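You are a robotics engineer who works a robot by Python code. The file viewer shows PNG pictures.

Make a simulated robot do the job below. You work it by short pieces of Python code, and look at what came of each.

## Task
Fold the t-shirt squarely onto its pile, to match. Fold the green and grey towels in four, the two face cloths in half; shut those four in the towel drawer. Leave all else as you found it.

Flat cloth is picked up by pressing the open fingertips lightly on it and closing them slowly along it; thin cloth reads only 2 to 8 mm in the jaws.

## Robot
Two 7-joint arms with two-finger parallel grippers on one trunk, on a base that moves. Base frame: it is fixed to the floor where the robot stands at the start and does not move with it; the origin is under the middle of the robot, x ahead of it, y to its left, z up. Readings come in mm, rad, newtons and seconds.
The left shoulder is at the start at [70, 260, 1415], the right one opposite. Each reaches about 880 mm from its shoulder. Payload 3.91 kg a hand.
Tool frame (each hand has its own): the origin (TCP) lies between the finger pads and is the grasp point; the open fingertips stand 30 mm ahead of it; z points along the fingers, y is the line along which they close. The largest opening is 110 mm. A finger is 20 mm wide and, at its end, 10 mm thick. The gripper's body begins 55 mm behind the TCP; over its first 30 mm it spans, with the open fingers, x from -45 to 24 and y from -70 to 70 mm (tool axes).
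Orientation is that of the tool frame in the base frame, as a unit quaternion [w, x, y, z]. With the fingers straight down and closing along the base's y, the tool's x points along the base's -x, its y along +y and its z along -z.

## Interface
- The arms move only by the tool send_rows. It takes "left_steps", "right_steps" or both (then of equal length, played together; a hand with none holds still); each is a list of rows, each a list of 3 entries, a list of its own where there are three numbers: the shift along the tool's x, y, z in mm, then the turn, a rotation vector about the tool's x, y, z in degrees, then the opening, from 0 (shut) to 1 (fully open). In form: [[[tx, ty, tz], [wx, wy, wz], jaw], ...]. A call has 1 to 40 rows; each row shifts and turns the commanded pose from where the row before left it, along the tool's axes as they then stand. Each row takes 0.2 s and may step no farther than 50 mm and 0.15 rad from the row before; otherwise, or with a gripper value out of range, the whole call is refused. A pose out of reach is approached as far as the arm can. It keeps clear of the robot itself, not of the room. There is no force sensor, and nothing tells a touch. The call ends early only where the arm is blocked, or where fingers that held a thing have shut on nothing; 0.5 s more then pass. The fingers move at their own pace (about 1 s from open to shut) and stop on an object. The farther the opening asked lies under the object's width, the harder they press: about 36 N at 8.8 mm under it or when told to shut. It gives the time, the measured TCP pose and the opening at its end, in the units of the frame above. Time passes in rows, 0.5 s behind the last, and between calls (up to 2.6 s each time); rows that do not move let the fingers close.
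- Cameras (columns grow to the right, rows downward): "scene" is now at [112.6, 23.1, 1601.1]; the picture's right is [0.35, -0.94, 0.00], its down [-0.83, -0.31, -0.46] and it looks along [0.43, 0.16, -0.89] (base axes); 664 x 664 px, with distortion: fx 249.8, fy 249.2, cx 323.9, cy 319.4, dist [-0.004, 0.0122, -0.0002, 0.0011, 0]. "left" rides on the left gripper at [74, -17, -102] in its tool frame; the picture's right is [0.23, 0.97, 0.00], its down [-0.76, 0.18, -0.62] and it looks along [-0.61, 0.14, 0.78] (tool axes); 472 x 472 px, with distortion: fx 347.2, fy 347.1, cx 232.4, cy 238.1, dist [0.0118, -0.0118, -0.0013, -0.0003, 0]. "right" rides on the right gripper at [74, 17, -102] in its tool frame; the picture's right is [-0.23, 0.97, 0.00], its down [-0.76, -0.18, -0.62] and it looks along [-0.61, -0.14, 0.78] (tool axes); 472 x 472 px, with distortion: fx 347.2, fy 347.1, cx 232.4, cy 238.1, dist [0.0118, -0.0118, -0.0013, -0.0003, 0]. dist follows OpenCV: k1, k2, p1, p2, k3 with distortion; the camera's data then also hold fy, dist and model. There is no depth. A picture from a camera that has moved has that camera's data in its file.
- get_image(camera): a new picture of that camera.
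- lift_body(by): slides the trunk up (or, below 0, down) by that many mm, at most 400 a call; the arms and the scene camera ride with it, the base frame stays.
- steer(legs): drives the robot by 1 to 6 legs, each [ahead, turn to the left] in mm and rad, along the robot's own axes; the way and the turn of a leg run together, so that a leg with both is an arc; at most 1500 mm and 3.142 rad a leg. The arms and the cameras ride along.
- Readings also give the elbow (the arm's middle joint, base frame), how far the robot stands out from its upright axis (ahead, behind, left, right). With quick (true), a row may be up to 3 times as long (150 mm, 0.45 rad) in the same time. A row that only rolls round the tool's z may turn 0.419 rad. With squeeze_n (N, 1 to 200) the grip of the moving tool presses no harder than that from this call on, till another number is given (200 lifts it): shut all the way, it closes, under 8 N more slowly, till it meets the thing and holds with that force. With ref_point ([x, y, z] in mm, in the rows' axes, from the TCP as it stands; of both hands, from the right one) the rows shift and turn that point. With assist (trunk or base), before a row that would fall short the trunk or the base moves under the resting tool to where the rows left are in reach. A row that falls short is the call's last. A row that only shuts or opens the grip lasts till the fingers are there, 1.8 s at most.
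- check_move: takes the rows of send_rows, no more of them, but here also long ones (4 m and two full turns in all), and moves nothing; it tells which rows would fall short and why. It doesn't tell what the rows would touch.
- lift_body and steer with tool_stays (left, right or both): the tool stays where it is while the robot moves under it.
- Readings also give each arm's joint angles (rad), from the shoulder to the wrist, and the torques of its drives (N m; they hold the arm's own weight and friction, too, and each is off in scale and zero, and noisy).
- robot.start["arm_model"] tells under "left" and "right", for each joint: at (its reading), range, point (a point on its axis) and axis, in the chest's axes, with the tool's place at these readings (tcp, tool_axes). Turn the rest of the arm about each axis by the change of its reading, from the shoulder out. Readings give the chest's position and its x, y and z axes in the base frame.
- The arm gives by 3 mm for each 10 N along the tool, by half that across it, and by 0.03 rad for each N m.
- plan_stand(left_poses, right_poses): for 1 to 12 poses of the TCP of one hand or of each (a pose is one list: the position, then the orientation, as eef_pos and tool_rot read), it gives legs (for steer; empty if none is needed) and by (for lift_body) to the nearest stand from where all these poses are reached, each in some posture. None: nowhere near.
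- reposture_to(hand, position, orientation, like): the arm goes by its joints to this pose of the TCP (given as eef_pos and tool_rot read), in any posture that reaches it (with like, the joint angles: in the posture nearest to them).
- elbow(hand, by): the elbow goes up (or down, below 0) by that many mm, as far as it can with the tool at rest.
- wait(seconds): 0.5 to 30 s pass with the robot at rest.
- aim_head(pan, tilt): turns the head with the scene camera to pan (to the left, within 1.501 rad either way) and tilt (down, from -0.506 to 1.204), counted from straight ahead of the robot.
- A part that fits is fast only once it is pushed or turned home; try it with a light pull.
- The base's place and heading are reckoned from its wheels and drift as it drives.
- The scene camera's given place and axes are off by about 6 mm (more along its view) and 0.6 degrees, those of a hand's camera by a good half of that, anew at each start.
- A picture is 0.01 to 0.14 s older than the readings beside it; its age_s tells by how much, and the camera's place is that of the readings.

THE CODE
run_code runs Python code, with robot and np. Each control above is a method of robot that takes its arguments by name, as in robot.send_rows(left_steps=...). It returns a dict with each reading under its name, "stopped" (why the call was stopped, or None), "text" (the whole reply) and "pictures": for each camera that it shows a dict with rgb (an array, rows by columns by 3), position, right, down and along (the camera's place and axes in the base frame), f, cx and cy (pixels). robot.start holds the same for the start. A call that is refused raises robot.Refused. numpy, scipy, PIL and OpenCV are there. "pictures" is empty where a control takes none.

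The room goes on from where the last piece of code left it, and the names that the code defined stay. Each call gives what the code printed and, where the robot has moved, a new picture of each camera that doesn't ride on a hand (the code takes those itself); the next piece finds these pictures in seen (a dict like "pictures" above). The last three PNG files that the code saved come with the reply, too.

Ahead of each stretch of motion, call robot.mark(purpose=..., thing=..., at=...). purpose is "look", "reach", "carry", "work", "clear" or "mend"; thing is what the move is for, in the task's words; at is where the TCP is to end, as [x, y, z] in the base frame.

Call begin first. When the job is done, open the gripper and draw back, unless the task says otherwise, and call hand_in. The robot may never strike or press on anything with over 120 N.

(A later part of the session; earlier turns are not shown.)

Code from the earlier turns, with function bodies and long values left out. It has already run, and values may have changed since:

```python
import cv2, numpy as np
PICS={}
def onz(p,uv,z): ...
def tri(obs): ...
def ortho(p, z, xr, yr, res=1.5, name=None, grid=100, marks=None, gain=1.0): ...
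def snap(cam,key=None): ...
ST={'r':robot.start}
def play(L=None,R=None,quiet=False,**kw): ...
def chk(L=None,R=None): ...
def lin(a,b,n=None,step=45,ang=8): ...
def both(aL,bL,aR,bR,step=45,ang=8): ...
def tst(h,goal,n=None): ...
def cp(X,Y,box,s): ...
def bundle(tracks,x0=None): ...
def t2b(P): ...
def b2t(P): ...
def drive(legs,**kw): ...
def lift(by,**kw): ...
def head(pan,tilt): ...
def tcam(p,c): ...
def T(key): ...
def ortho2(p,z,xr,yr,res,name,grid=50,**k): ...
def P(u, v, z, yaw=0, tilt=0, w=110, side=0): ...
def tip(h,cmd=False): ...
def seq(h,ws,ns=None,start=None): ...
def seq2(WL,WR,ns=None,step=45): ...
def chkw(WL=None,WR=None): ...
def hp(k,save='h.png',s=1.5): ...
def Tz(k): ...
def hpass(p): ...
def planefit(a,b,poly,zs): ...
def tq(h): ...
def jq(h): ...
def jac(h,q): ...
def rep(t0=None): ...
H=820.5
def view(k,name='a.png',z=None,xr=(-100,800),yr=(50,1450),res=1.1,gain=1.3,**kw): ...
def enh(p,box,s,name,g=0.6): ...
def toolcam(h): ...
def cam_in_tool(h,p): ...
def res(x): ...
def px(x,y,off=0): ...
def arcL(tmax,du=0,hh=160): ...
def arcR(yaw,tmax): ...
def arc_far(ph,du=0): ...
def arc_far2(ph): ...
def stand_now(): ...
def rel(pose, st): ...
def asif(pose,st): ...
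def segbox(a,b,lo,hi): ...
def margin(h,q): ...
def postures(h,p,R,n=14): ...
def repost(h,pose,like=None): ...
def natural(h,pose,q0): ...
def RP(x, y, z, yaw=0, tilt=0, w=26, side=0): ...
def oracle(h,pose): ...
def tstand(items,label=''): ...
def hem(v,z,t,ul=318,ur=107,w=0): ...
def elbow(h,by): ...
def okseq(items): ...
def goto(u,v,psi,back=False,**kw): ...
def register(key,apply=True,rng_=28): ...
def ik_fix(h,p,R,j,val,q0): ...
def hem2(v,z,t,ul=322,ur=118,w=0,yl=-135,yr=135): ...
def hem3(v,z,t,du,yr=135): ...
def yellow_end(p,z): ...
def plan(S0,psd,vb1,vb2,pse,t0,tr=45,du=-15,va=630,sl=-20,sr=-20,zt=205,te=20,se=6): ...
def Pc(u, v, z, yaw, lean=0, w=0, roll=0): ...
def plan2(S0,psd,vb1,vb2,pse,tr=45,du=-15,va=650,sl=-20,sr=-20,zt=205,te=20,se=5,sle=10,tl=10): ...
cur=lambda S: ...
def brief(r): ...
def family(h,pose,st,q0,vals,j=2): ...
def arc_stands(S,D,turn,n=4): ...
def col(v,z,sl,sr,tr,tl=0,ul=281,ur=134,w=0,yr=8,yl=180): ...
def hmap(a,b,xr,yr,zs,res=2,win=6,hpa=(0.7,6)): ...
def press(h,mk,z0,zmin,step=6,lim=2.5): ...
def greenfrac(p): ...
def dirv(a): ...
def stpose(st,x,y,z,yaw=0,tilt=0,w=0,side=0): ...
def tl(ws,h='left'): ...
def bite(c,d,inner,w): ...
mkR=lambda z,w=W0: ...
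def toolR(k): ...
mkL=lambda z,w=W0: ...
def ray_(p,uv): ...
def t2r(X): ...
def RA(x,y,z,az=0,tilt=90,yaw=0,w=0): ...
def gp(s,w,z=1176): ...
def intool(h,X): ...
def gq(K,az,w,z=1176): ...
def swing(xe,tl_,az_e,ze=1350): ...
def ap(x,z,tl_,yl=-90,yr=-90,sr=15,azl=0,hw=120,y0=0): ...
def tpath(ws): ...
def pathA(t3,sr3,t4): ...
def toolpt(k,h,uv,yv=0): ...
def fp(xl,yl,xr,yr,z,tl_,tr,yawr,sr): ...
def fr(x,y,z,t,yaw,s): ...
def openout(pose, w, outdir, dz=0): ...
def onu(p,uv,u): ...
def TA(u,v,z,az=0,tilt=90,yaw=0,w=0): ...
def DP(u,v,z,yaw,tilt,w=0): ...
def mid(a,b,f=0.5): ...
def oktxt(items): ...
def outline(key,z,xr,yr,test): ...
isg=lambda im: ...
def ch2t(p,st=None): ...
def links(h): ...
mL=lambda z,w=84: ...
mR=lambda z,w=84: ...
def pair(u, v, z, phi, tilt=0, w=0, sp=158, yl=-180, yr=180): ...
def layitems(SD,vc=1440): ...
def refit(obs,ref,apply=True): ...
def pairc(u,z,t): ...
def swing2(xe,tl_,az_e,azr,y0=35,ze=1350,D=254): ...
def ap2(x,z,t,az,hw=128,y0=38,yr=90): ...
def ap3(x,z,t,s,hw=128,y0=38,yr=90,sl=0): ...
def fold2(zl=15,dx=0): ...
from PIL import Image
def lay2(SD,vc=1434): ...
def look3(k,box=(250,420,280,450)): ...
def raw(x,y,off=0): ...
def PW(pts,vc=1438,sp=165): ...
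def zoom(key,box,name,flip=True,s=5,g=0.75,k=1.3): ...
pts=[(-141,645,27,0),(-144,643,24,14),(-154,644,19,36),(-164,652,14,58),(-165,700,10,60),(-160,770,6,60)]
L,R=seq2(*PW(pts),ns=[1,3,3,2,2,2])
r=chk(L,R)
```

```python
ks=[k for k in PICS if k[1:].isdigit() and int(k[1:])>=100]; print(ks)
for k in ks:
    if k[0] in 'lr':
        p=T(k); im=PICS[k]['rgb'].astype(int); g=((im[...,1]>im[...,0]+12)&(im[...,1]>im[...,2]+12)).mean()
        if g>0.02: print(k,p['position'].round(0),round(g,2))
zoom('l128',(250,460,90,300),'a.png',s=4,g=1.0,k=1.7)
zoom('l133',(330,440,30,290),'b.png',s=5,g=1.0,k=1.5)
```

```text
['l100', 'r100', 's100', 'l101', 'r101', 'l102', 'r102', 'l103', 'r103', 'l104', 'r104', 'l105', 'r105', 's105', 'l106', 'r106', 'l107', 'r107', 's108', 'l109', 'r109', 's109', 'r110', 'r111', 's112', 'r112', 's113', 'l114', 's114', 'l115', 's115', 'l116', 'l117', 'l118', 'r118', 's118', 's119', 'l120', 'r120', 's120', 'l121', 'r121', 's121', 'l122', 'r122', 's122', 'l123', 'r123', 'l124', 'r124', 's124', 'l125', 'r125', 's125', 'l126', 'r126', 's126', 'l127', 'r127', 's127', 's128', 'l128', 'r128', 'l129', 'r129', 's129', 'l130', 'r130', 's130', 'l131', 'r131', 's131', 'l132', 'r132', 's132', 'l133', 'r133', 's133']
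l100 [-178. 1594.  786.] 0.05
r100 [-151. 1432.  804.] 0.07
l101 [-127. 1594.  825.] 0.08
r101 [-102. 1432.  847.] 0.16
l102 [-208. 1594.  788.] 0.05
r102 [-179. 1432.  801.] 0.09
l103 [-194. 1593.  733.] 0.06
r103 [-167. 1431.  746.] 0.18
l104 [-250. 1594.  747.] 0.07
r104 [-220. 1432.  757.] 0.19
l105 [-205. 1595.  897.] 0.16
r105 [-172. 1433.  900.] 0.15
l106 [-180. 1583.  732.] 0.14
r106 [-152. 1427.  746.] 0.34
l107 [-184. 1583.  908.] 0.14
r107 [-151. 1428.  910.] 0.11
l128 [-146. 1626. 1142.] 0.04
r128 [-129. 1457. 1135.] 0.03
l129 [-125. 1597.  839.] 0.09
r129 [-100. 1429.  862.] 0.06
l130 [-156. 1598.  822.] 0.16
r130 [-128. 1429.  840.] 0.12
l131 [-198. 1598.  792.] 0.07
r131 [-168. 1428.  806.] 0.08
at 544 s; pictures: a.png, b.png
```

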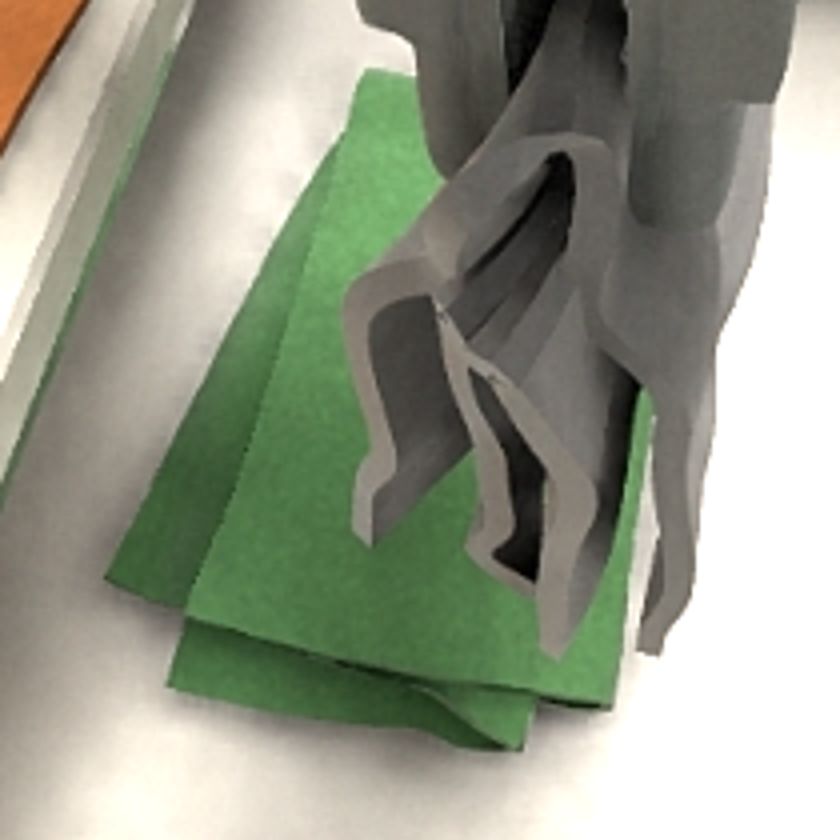

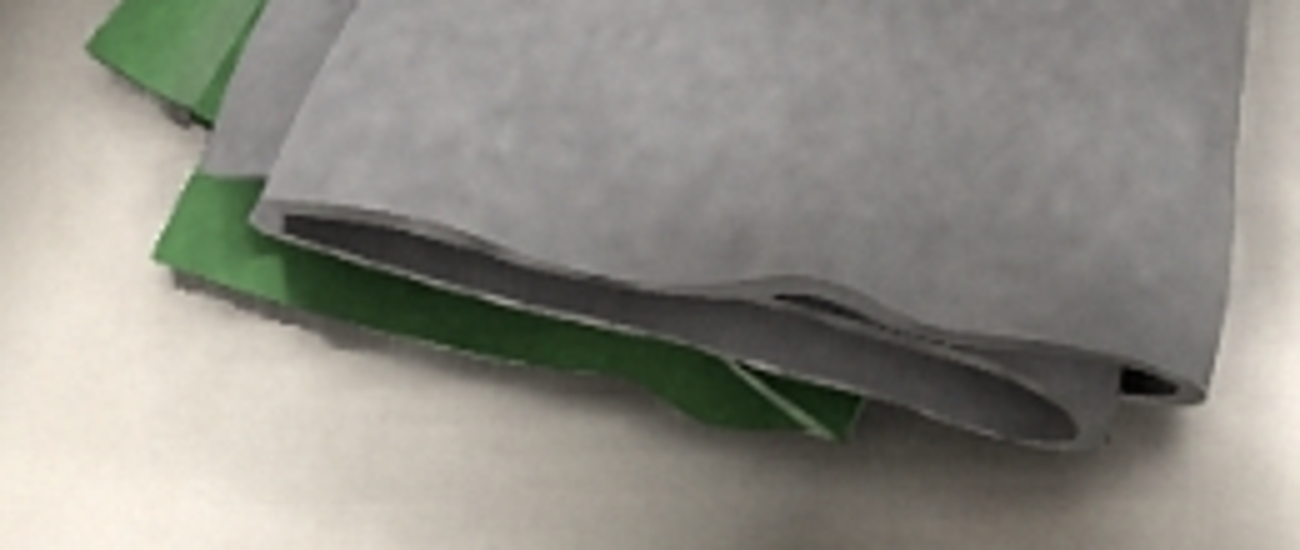

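```python
def zr(box,s,x,y): # zoom px -> raw px
    return (471-(box[2]+(x+.5)/s-.5),471-(box[0]+(y+.5)/s-.5))
b1=(250,460,90,300); b2=(330,440,30,290); b3=(260,430,100,370)
print('2nd',tri([(T('l128'),zr(b1,4,104,578)),(T('l133'),zr(b2,5,85,49)),(T('s133'),(280+440/5,250+203/5))]))
print('3rd',tri([(T('l128'),zr(b1,4,166,686)),(T('l133'),zr(b2,5,151,260)),(T('l131'),zr(b3,4,129,524))]))
print('top',onz(T('l128'),[zr(b1,4,185,612)],626))
print('inner crease',tri([(T('l128'),zr(b1,4,522,750)),(T('l133'),zr(b2,5,846,440)),(T('l131'),zr(b3,4,753,612))]))
ortho(T('l107'),622,(-200,100),(1270,1600),res=0.4,name='a.png',grid=50,gain=1.3);
```

```text
2nd (array([  39.136, 1520.28 ,  611.312]), [[-3.1, -0.5], [0.4, -0.8], [1.0, -0.5]])
3rd (array([   6.555, 1551.225,  617.47 ]), [[-1.7, -0.3], [5.5, 2.0], [-3.5, -1.3]])
top [[   7.329 1529.887  626.   ]]
inner crease (array([-116.768, 1554.893,  624.47 ]), [[-2.8, -0.5], [9.3, 1.1], [-7.1, 0.9]])
at 544 s; pictures: a.png
```

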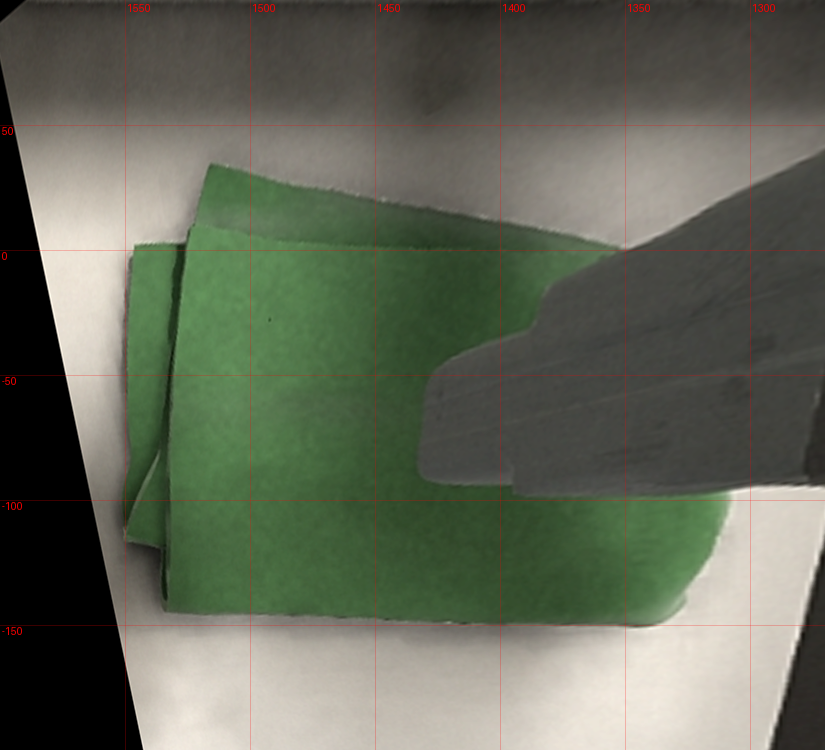

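```python
robot.mark(purpose='reach',thing='towel stack, to make room for the face cloths',at=list(pair(-62,1432,643,90,30,0,165)[0][0]))
pts=[(-110,725,18,25),(-64,672,30,0),(-62,644,30,0)]
WL,WR=PW(pts,vc=1432); L,R=seq2(WL,WR,ns=[2,3,3])
W2=PW(pts+[(-15,640,33,0),(-25,680,33,0),(-110,780,15,0)],vc=1432); L2,R2=seq2(*W2); r=chk(L2,R2)
if 'short' not in r['text']:
    play(L,R); rep()
    look3(134)
```

```text
every row is in reach
t=546.4 stopped=None
 left: pos [561.6, 357.3, 671.2] err [0.1, 0.5, 1.2] w 0.0 elbow [243.0, 416.0, 1036.0] q [1.073, 0.054, -1.92, 0.883, -0.459, -0.066, -0.211]
 right: pos [515.3, 198.1, 670.7] err [-0.3, -0.2, 0.7] w 0.0 elbow [510.0, 115.0, 1061.0] q [1.157, -0.23, -2.307, 1.162, -1.302, -0.428, -0.496]
 base [120.0, -38.8, 0.738] chest z 1225.9 out [640.0, 280.0, 330.0, 330.0]
 ** left joints allow a turn about the tool's z of : [3.316, -4.712]
 ** right joints allow a turn about the tool's z of : [3.665, -2.618]
left cmd [ -62.  1514.5  644. ] err [-0.1  0.4  1.2] w 0.0 tq [23.14 -3.25  4.61  0.04  1.07 -0.07 -0.03]
right cmd [ -62.  1349.5  644. ] err [-0.2 -0.3  0.7] w 0.0 tq [22.87 -2.77  4.56  0.43 -0.6  -0.29 -0.02]
at 546 s; pictures: scene, a.png, b.png
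```

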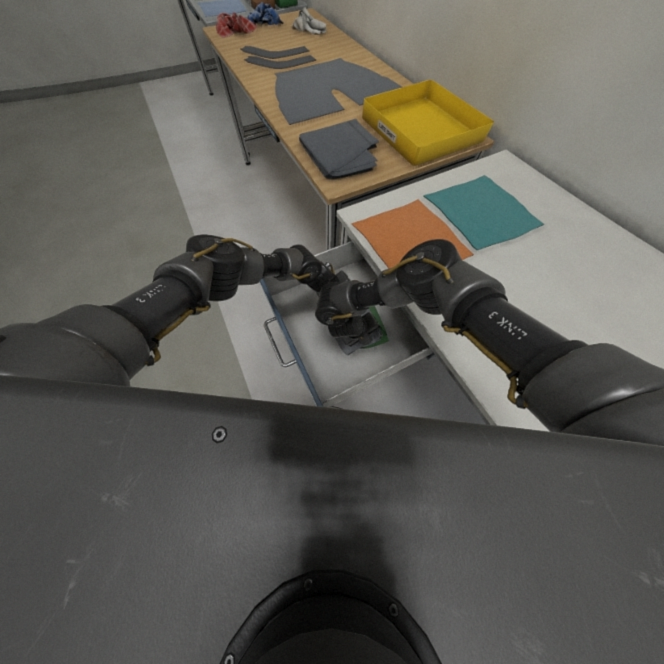

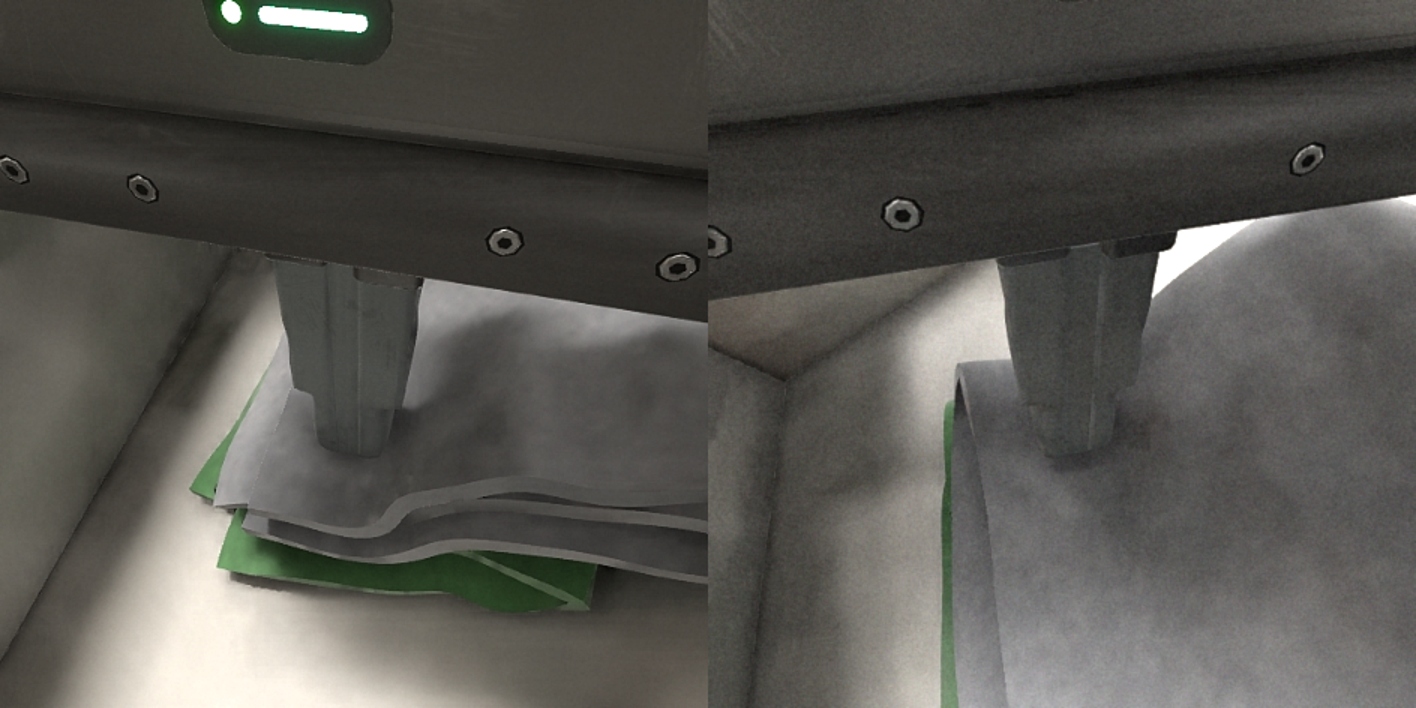

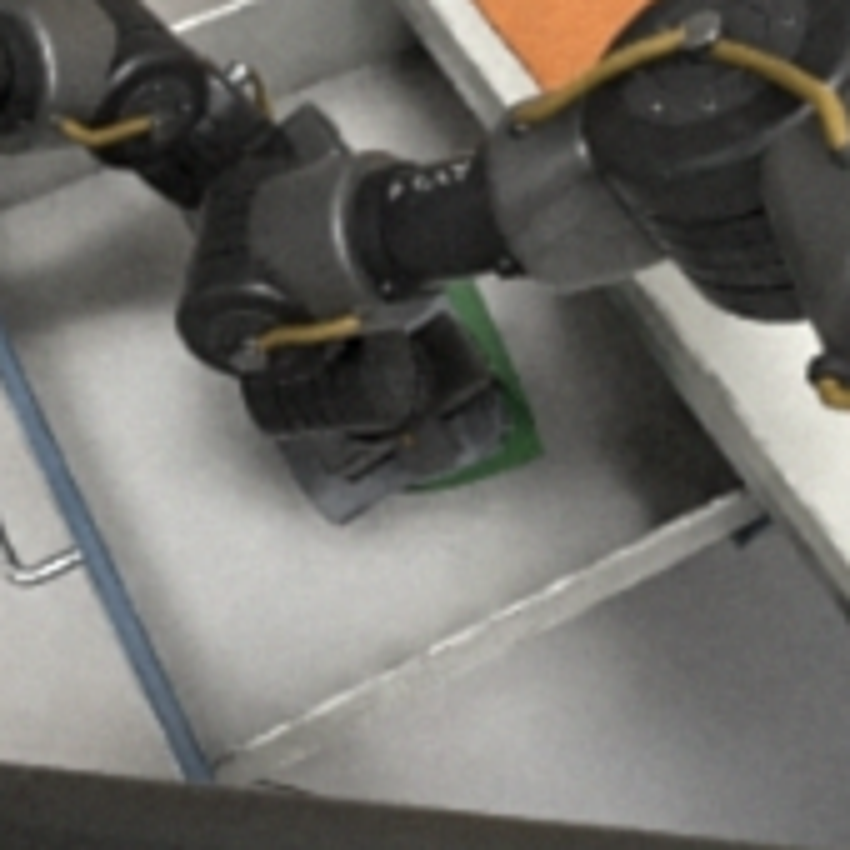

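```python
robot.mark(purpose='work',thing='slide the towel stack back in the drawer',at=list(pair(-18,1432,643,90,30,0,165)[0][0]))
L,R=seq2(*PW([(-60,643,30,0),(-44,643,30,0)],vc=1432),ns=[1,3]); play(L,R,quiet=True); rep(); look3(135)
```

```text
left cmd [ -44.  1514.5  643. ] err [-0.4 -0.3  0.6] w 0.0 tq [23.09 -2.94  4.34  0.04  0.94 -0.23  0.02]
right cmd [ -44.  1349.5  643. ] err [-0.7 -0.2  0.3] w 0.0 tq [24.72 -2.03  4.48  0.71 -0.73 -0.22 -0.02]
at 548 s; pictures: scene, a.png, b.png
```

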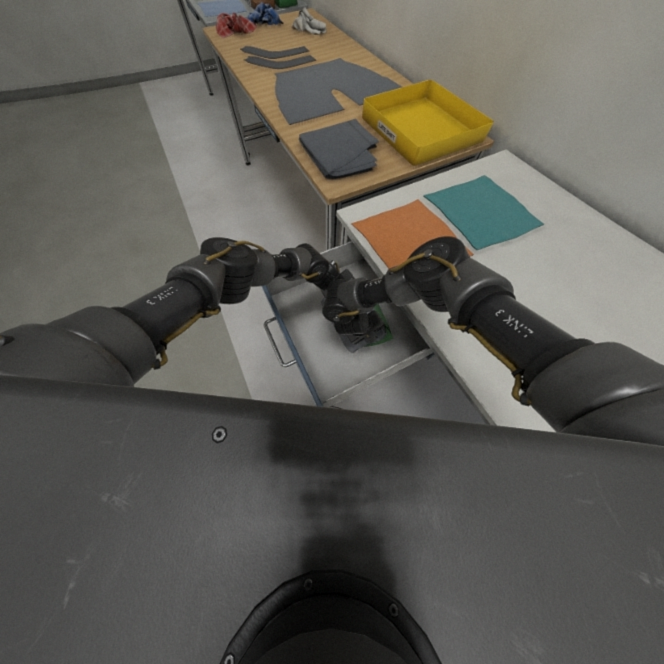

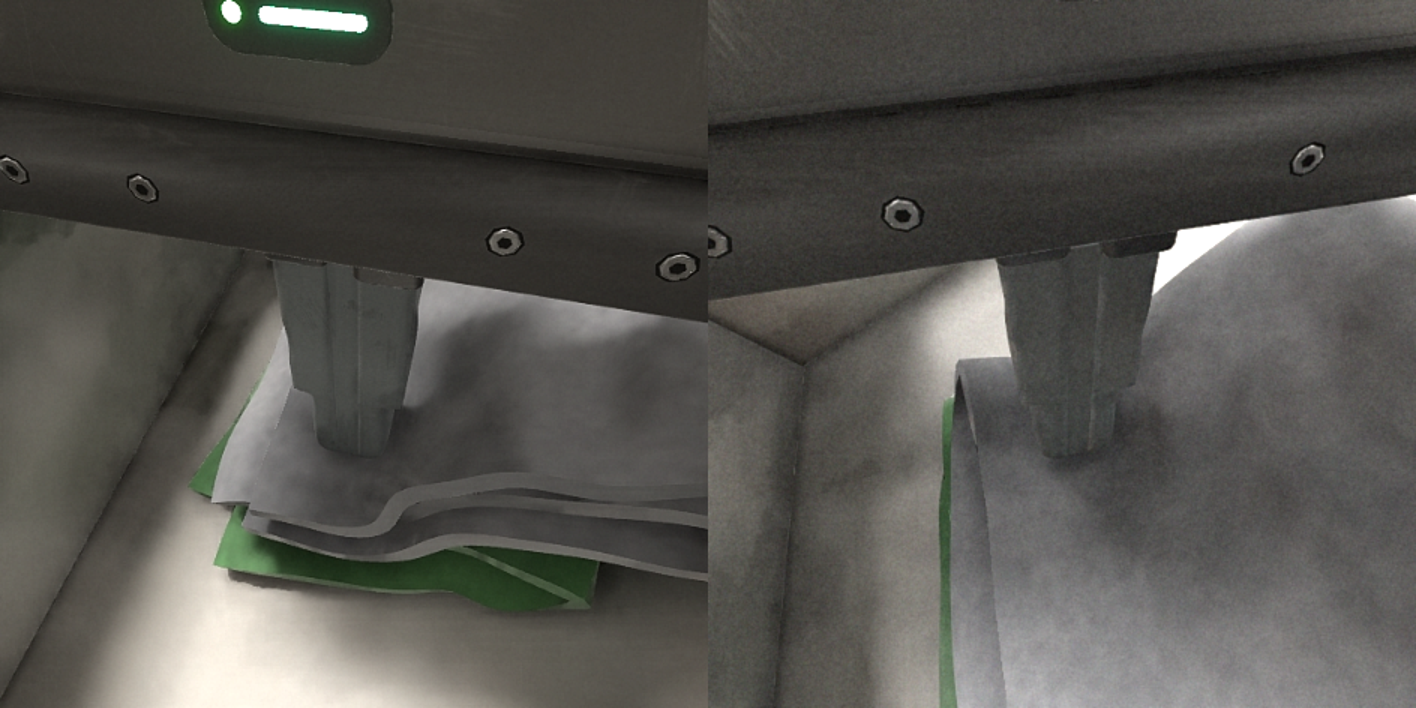

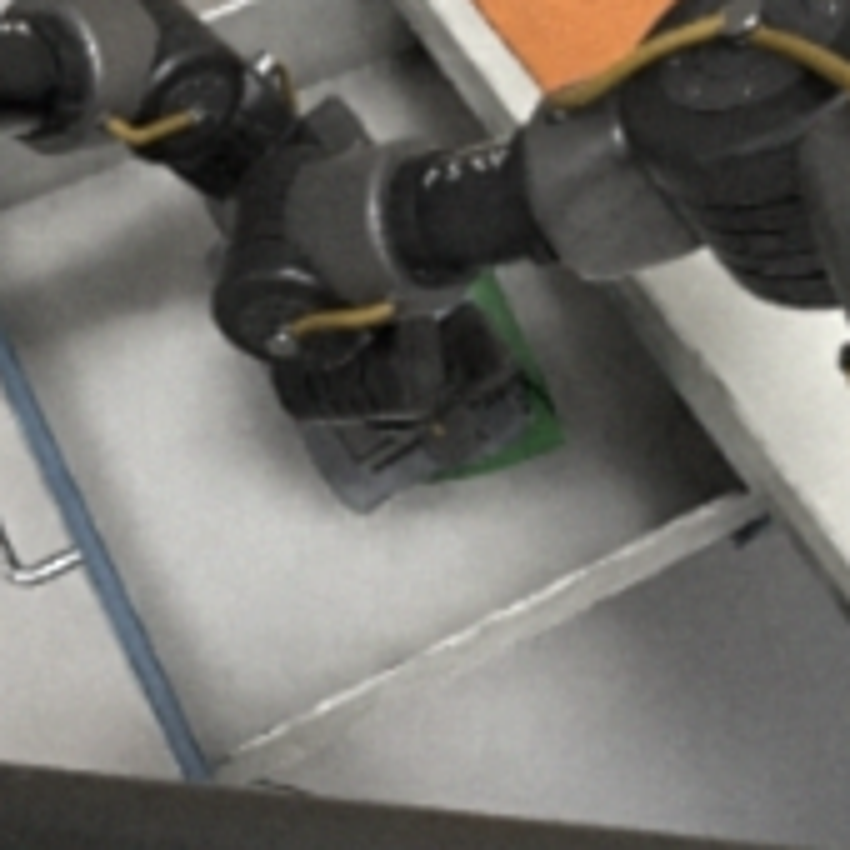

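```python
L,R=seq2(*PW([(-12,643,32,0),(-18,656,32,0),(-70,720,24,0)],vc=1432),ns=[5,1,2]); r=chk(L,R)
if 'short' not in r['text']:
    play(L[:5],R[:5],quiet=True)
    robot.mark(purpose='clear',thing='towel stack',at=list(L[-1][0]))
    play(L[5:],R[5:]); rep(); look3(136)
```

```text
every row is in reach
t=550.2 stopped=None
 left: pos [556.0, 358.7, 746.4] err [-0.5, 0.4, -1.0] w 0.0 elbow [250.0, 448.0, 1094.0] q [1.239, 0.105, -1.881, 1.127, -0.693, -0.148, -0.045]
 right: pos [510.3, 199.2, 746.9] err [-0.3, -0.6, -0.5] w 0.0 elbow [555.0, 117.0, 1131.0] q [1.36, -0.148, -2.222, 1.499, -1.337, -0.337, -0.363]
 base [120.0, -38.8, 0.738] chest z 1227.0 out [650.0, 280.0, 350.0, 320.0]
 ** left joints allow a turn about the tool's z of : [3.491, -4.538]
 ** right joints allow a turn about the tool's z of : [3.316, -2.793]
left cmd [ -70.  1514.5  720. ] err [-0.5  0.2 -1. ] w 0.0 tq [26.8  -1.05  7.2   0.38  0.95 -0.21  0.03]
right cmd [ -70.  1349.5  720. ] err [-0.1 -0.6 -0.5] w 0.0 tq [25.63 -1.6   6.34  0.77 -0.78 -0.11 -0.04]
at 550 s; pictures: scene, a.png, b.png
```

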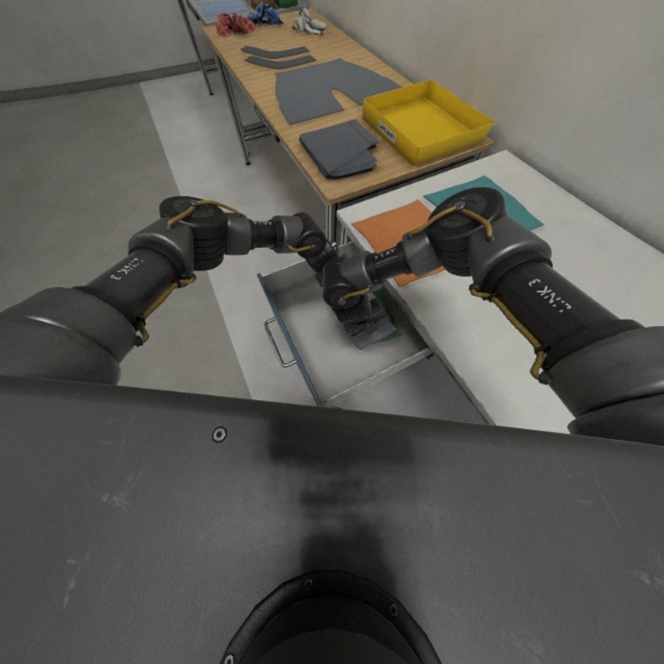

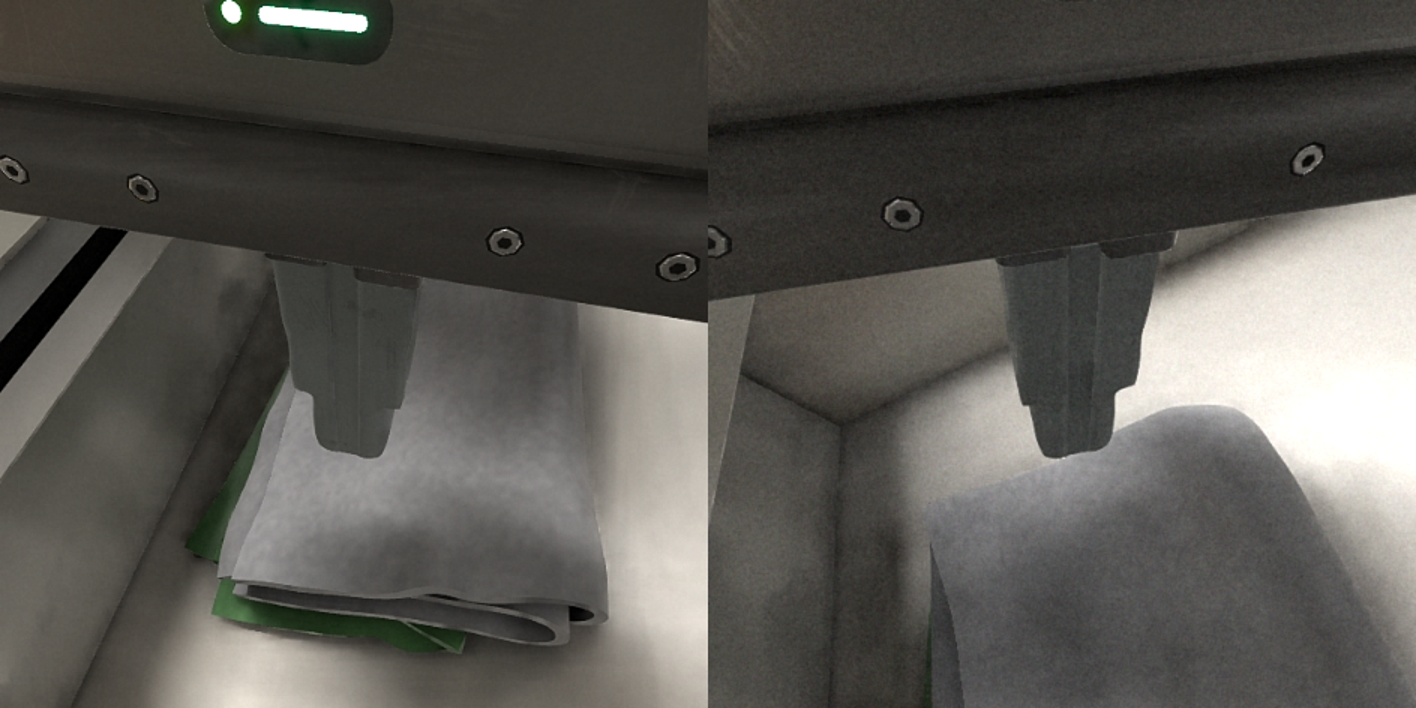

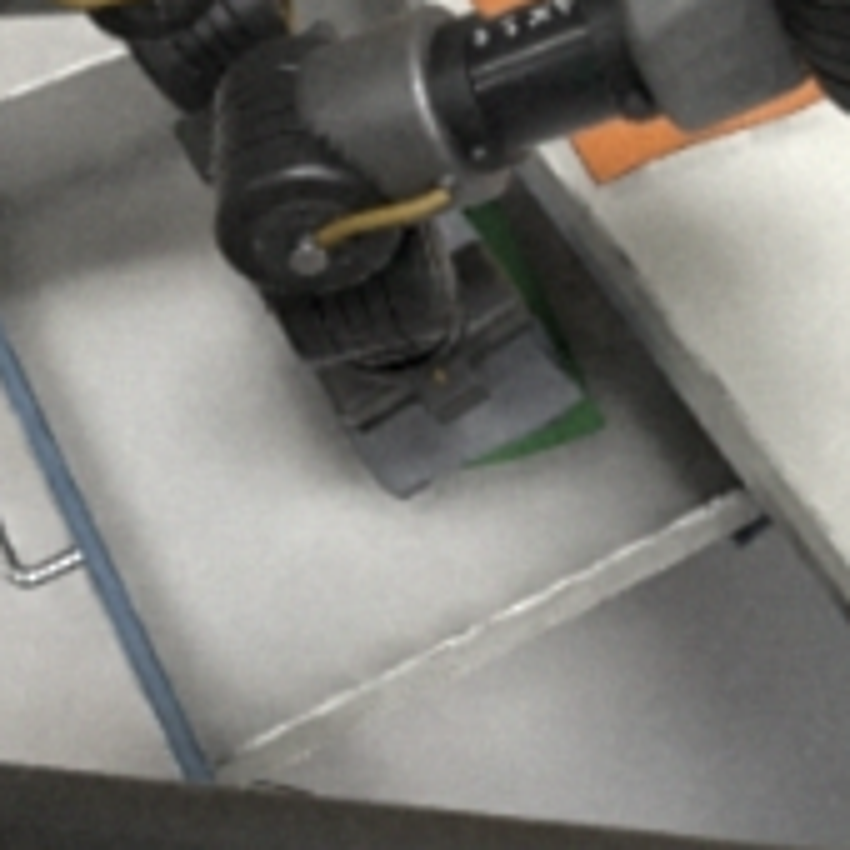

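```python
def FP(u,v,z,tilt=0,w=0,sp=200,yl=-180,yr=0,phi=90): return pair(u,v,z,phi,tilt,w,sp,yl,yr)
def mid(st,yr):
    n=stand_now()
    return (stpose(st,520,120,960,-120,0,60),stpose(st,440,-90,960,150 if yr==0 else 240,0,60),st)
for yr in (0,180):
  for ub,ch in [(-440,1300),(-470,1260),(-440,1340),(-400,1340),(-470,1300)]:
    st=(ub,1490,0,ch)
    it=[mid(st,yr)]+[tuple(FP(u,v,z,t,w,yr=yr))+(st,) for u,v,z,t,w in [(153,1526,900,0,84),(153,1526,823,0,84),(120,1520,960,0,0),(-150,1440,930,0,0),(-285,1440,800,-15,0),(-290,1440,720,-25,0),(-230,1440,690,-25,0),(-180,1440,625,-22,0),(-180,1440,860,0,0),(335,1528,860,35,0),(335,1528,826,38,0),(60,1528,826,10,0)]]
    try: print(yr,ub,ch,oktxt(it))
    except Exception as e: print(yr,ub,ch,'ERR',e)
```

```text
0 -440 1300 OK
0 -470 1260 rrow 12 (row 12: joint 3 at its end ; short by 12.0 mm and 0.017 rad
0 -440 1340 rrow 12 (row 12: joint 3 at its end ; short by 35.0 mm and 0.052 rad
0 -400 1340 OK
0 -470 1300 rrow 11, 12 (row 11: the arm is stretched; short by 19.0 mm and 0.017 rad
180 -440 1300 OK
180 -470 1260 rrow 12 (row 12: joint 3 at its end ; short by 12.0 mm and 0.017 rad
180 -440 1340 rrow 12 (row 12: joint 3 at its end ; short by 34.0 mm and 0.052 rad
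180 -400 1340 OK
180 -470 1300 rrow 11, 12 (row 11: the arm is stretched; short by 17.0 mm and 0.017 rad
at 550 s; pictures: scene
```

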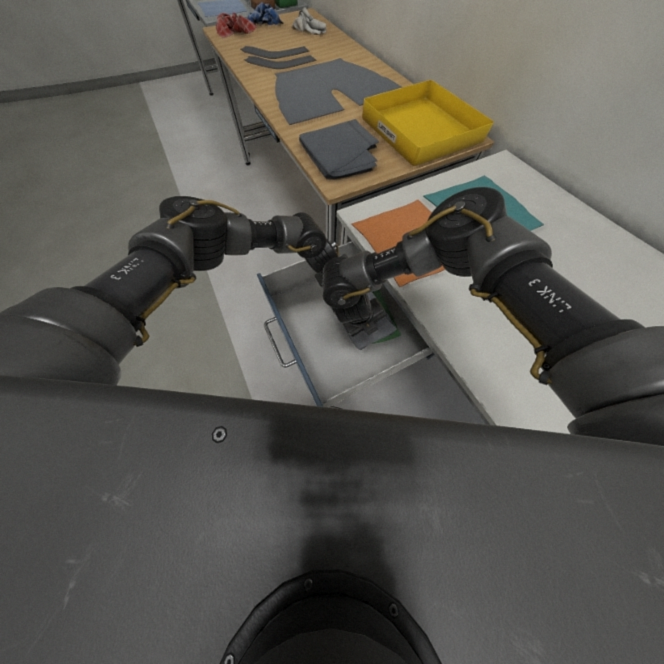

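```python
def simdrive(legs,st=None):
    u,v,ps=(st or stand_now())[:3]; ps=np.radians(ps); out=[]
    for d,a in legs:
        for i in range(40):
            u+=d/40*np.cos(ps+a/80); v+=d/40*np.sin(ps+a/80); ps+=a/40; out.append((u,v,ps))
    return np.array(out)
def colclear(path,boxes):
    pts=np.array([(x,y) for x in np.linspace(-200,-65,8) for y in (-90,90)]+[(x,y) for x in (-200,-65) for y in np.linspace(-90,90,10)])
    m=1e9
    for u,v,ps in path:
        q=pts@np.array([[np.cos(ps),np.sin(ps)],[-np.sin(ps),np.cos(ps)]])+[u,v]
        for b in boxes:
            d=np.hypot(np.maximum(0,np.maximum(b[0]-q[:,0],q[:,0]-b[1])),np.maximum(0,np.maximum(b[2]-q[:,1],q[:,1]-b[3]))).min(); m=min(m,d)
    return m
BOX=[(-326,20,1189,1676),(-372,-326,1350,1524),(0,760,0,2500)]
for hd,d1,R_ in [(122,295,150),(125,285,160),(128,270,165)]:
    legs=[[0,np.radians(hd-stand_now()[2])],[d1,0],[R_*np.radians(hd),-np.radians(hd)]]
    p=simdrive(legs); print(hd,p[-1].round(1),colclear(p,BOX))
robot.mark(purpose='reach',thing='orange face cloth',at=list(t2b([153,1526,H+34])))
lift(85)
WL=[RP(550,40,900,-135,0,40),RP(490,170,965,-90,0,84)]; WR=[RP(430,-100,900,185,0,40),RP(490,-120,965,90,0,84)]
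L,R=seq2(WL,WR); r=chk(L,R); print(len(L))
```

```text
122 [-420.1 1491.3    0. ] 59.083082012330806
125 [-423.4 1496.9    0. ] 64.94929453551461
128 [-427.2 1491.    -0. ] 70.39085122973998
t=551.8 stopped=None
 left: pos [557.0, 359.2, 830.9] err [0.0, 0.0, 0.0] w 0.0 elbow [251.0, 448.0, 1179.0] q [1.239, 0.103, -1.881, 1.122, -0.696, -0.143, -0.047]
 right: pos [511.0, 199.8, 831.4] err [0.0, 0.0, 0.0] w 0.0 elbow [555.0, 117.0, 1216.0] q [1.36, -0.148, -2.22, 1.497, -1.339, -0.335, -0.365]
 base [120.0, -38.8, 0.738] chest z 1311.5 out [650.0, 280.0, 350.0, 320.0]
every row is in reach
17
at 552 s; pictures: scene
```

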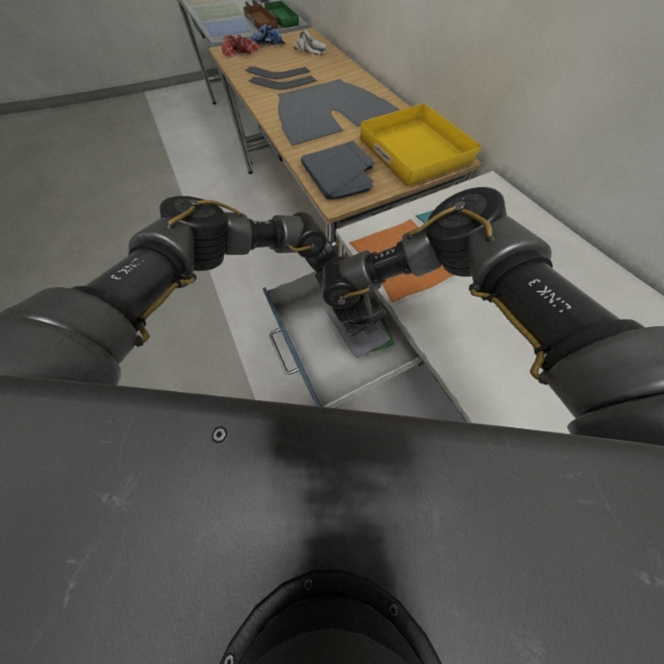

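```python
play(L,R)
PICS['s137']=snap('scene')
ortho(T('s137'),0,(-1400,100),(900,2400),res=2,name='a.png',grid=200,gain=1.3)
ortho(T('s137'),625,(-380,150),(1150,1720),res=0.7,name='b.png',grid=50,gain=1.3);
```

```text
t=556.5 stopped=None
 left: pos [367.3, 415.5, 995.9] err [-0.8, -1.1, 0.9] w 83.9 elbow [181.0, 530.0, 1348.0] q [1.702, 0.387, -1.977, 1.859, -1.196, 0.012, 1.447]
 right: pos [561.8, 202.5, 994.9] err [-1.4, 0.4, -0.1] w 83.9 elbow [669.0, 10.0, 1343.0] q [1.681, 0.278, -1.944, 1.798, -1.213, 0.024, 1.504]
 base [120.0, -38.8, 0.738] chest z 1313.1 out [550.0, 280.0, 450.0, 400.0]
 ** left joints allow a turn about the tool's z of : [4.538, -1.571]
 ** right joints allow a turn about the tool's z of : [1.571, -4.712]
at 557 s; pictures: scene, a.png, b.png
```

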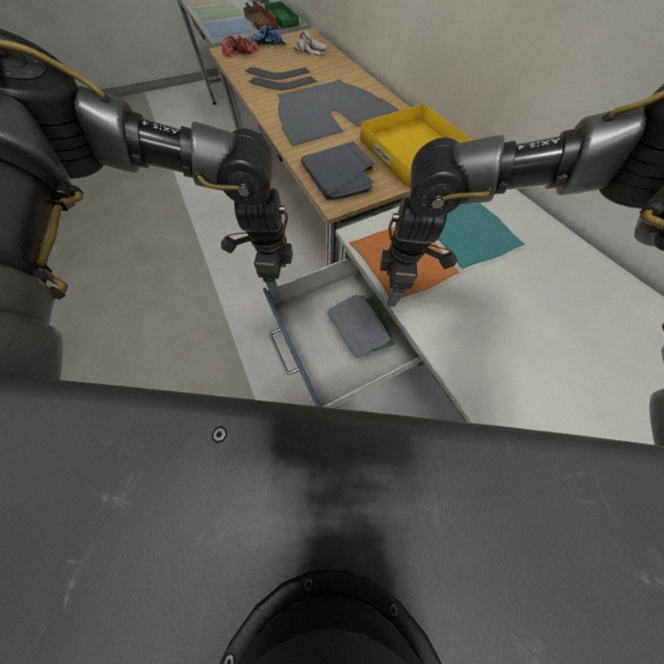

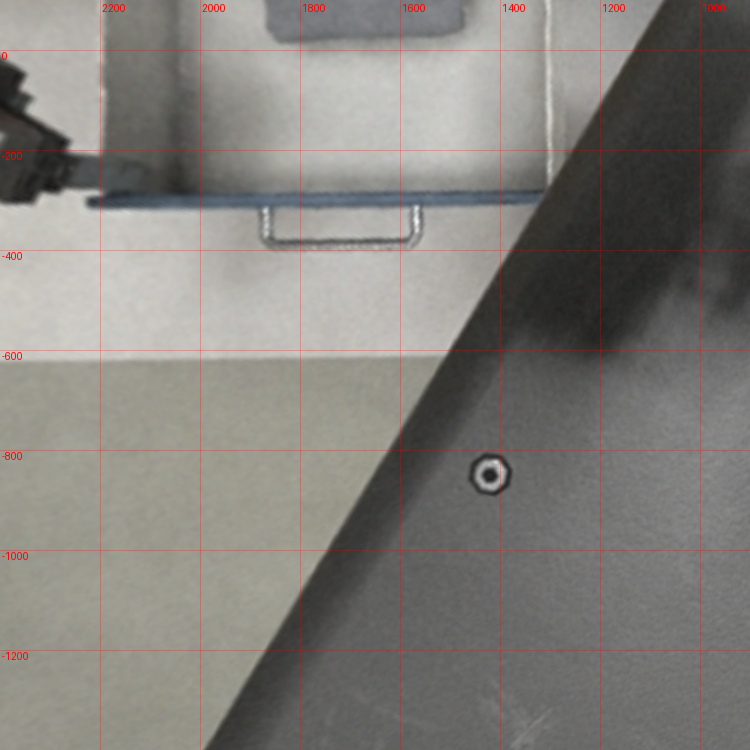

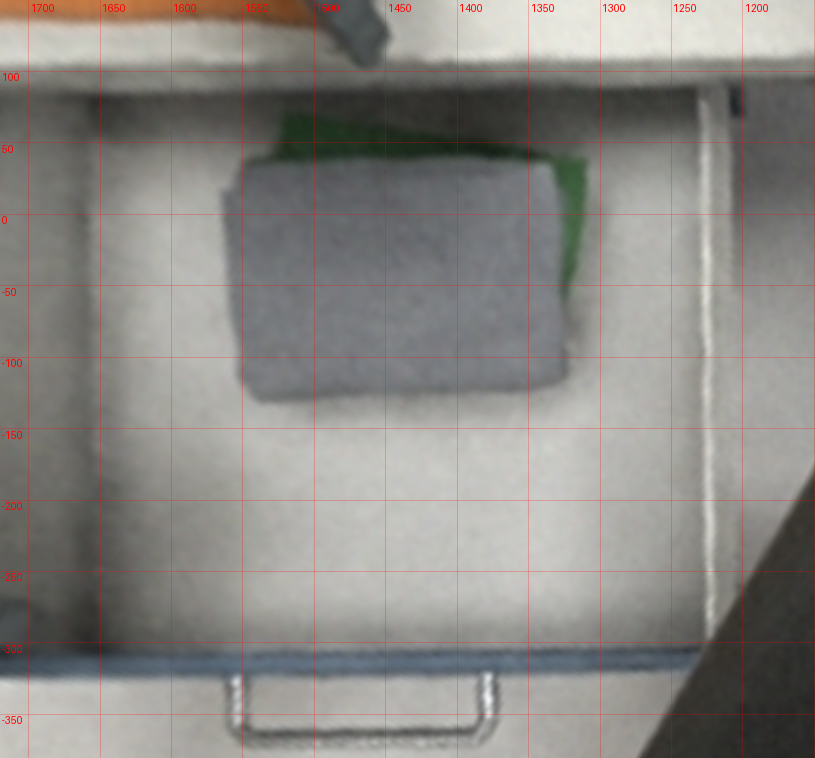

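```python
drive([[0,float(np.radians(125-stand_now()[2]))]])
PICS['l138']=snap('left'); PICS['r138']=snap('right')
Image.fromarray(np.hstack([PICS['l138']['rgb'][::-1,::-1],PICS['r138']['rgb'][::-1,::-1]])).save('a.png')
print(stand_now())
```

```text
t=560.2 stopped=None
 left: pos [-201.2, 372.0, 996.0] err [0.0, 0.0, 0.0] w 83.9 elbow [-379.0, 246.0, 1348.0] q [1.702, 0.387, -1.977, 1.855, -1.197, 0.014, 1.443]
 right: pos [71.4, 466.0, 995.4] err [0.0, 0.0, 0.0] w 83.9 elbow [291.0, 488.0, 1343.0] q [1.681, 0.278, -1.943, 1.796, -1.215, 0.026, 1.504]
 base [115.9, -39.2, 1.905] chest z 1313.1 out [550.0, 280.0, 450.0, 400.0]
 base in table frame [-395. 1010.] 125.3
(np.float64(-394.7904451367842), np.float64(1010.1067724078482), np.float64(125.30830353253656), 1313.1)
at 560 s; pictures: scene, a.png
```

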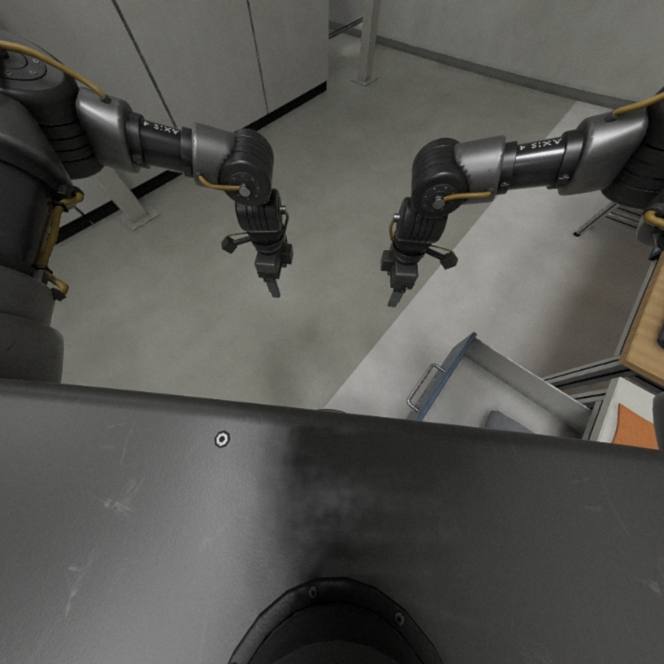

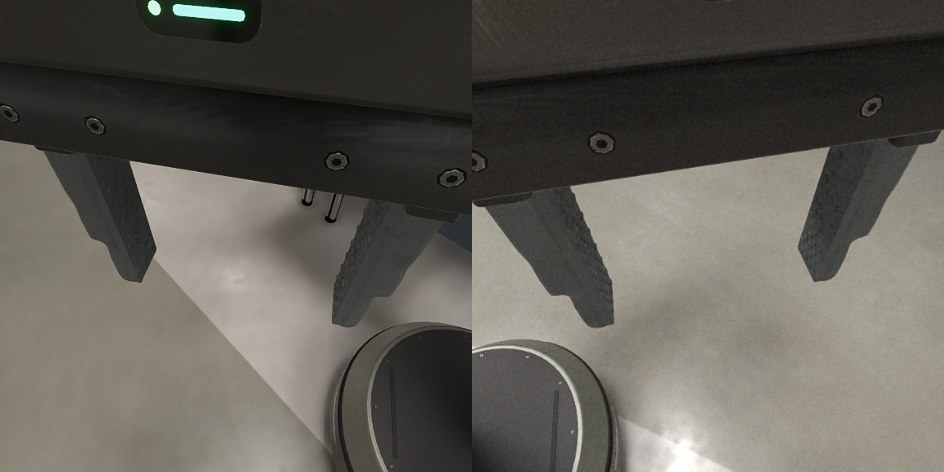

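```python
PICS['s138']=snap('scene'); print(onz(T('s138'),[(140,220),(60,245)],0).round(0))
hd=stand_now()[2]; legs=[[283,0],[160*float(np.radians(hd)),-float(np.radians(hd))]]
p=simdrive(legs); print(p[-1].round(1),colclear(p,BOX))
drive(legs); print(stand_now())
PICS['s139']=snap('scene')
ortho(T('s139'),H+3,(-50,800),(1200,1850),res=0.9,name='a.png',grid=50,gain=1.3);
```

```text
[[-2786.  1360.     0.]
 [-3005.   796.     0.]]
[-427.8 1493.6    0. ] 69.53456520378721
t=567.9 stopped=None
 left: pos [741.3, 450.9, 996.0] err [0.0, 0.0, 0.0] w 83.9 elbow [740.0, 670.0, 1348.0] q [1.702, 0.387, -1.976, 1.855, -1.199, 0.014, 1.443]
 right: pos [661.2, 173.9, 995.4] err [0.0, 0.0, 0.0] w 83.9 elbow [553.0, -18.0, 1343.0] q [1.681, 0.278, -1.941, 1.798, -1.215, 0.026, 1.504]
 base [221.1, 422.7, -0.285] chest z 1313.1 out [550.0, 280.0, 450.0, 400.0]
 ** cut short : leg 2
 base in table frame [-422. 1483.] -0.2
(np.float64(-422.30209011796086), np.float64(1483.0356881979803), np.float64(-0.16945360111374086), 1313.1)
at 568 s; pictures: scene, a.png
```

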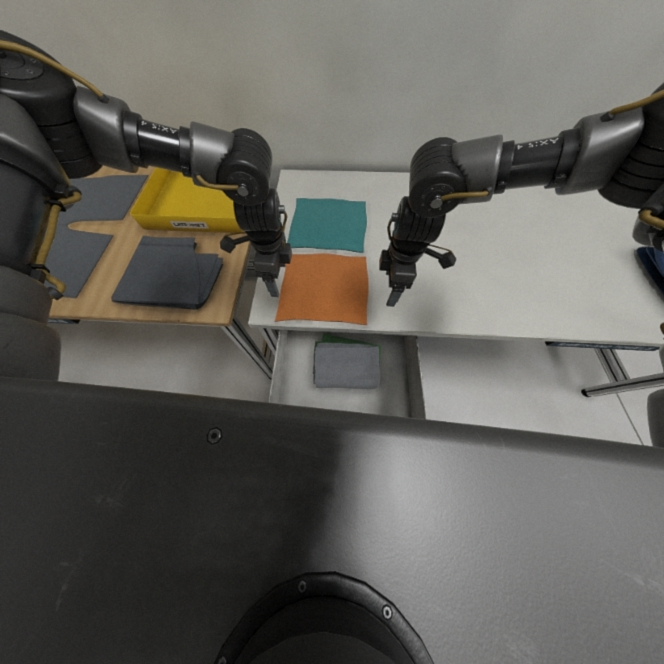

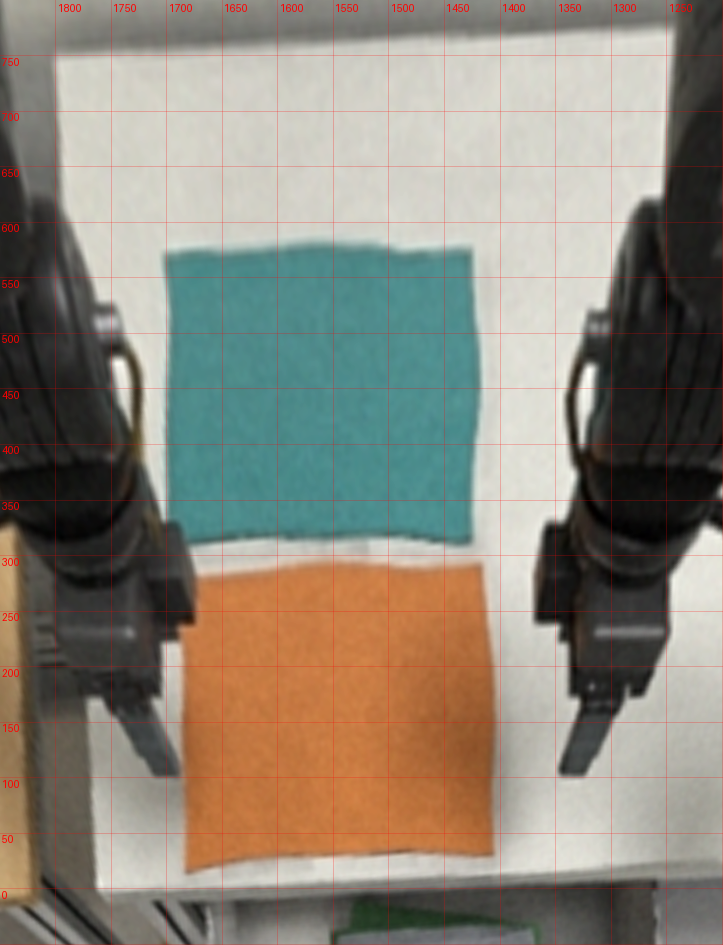

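```python
print(ST['r']['text'])
ortho(T('s139'),625,(-200,200),(1150,1780),res=0.7,name='b.png',grid=50,gain=1.3);
```

```text
t: 567.9
left_eef_pos: [741.3, 450.9, 996.0]
left_tool_rot: [0.0, 0.8, 0.6, 0.002]
left_width: 83.9
left_joint angles: [1.702, 0.387, -1.976, 1.855, -1.199, 0.014, 1.443]
left_joint torques: [24.49, -0.11, 7.05, -1.15, 0.09, -0.16, 0.04]
left_elbow: [740.0, 670.0, 1348.0]
right_eef_pos: [661.2, 173.9, 995.4]
right_tool_rot: [0.001, -0.601, 0.799, 0.0]
right_width: 83.9
right_joint angles: [1.681, 0.278, -1.941, 1.798, -1.215, 0.026, 1.504]
right_joint torques: [28.57, -0.19, 8.85, -0.19, -0.06, 0.01, -0.04]
right_elbow: [553.0, -18.0, 1343.0]
trunk travel left (down, up): [-823.0, 117.0]
robot x, y, heading: [221.1, 422.7, -0.285]
stands out: [550.0, 280.0, 450.0, 400.0]
chest position: [223.2, 426.7, 1313.1]
chest axes: [[0.9605, -0.2784, -0.0005], [0.2784, 0.9605, 0.0004], [0.0004, -0.0005, 1.0]]
head pan, tilt: [0.098, 1.1]
cut short: leg 2
at 568 s; pictures: b.png
```

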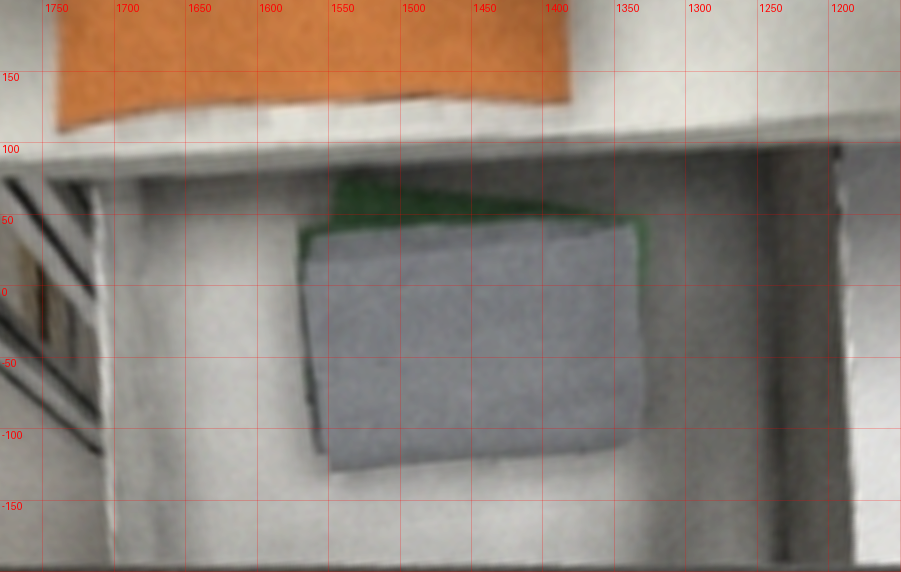

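```python
obs=np.array([(749,1801),(-5,1763),(30,1405),(292,1415),(772,1250),(20,1200)],float)
ref=np.array([(757,1748),(0,1748),(23,1388),(285,1387),(757,1198),(4,1184)],float)
refit(obs,ref); print(stand_now())
ortho(T('s139'),H+3,(-50,800),(1200,1850),res=0.9,name='a.png',grid=50,gain=1.3)
ortho(T('s139'),730,(-200,100),(1150,1780),res=0.7,name='b.png',grid=50,gain=1.3)
print(outline('s139',H+3.5,(-50,320),(1300,1760),lambda im:(im[...,0]>im[...,2]+45)&(im[...,0]>im[...,1]+30)))
print(outline('s139',H+3.5,(270,650),(1300,1760),lambda im:(im[...,1]>im[...,0]+20)))
PICS['l139']=snap('left'); PICS['r139']=snap('right')
Image.fromarray(np.hstack([PICS['l139']['rgb'][::-1,::-1],PICS['r139']['rgb'][::-1,::-1]])).save('c.png')
```

```text
fit [ -5.33 -30.17  -2.62] 3.3
(np.float64(-426.3795583799343), np.float64(1486.342125205055), np.float64(-2.791395128865185), 1313.1)
(array([[ 281., 1389.],
       [ 282., 1643.],
       [  23., 1665.],
       [  24., 1392.]]), 70729.5)
(array([[ 574., 1655.],
       [ 317., 1650.],
       [ 306., 1400.],
       [ 562., 1385.]]), 71649.5)
at 568 s; pictures: a.png, b.png, c.png
```

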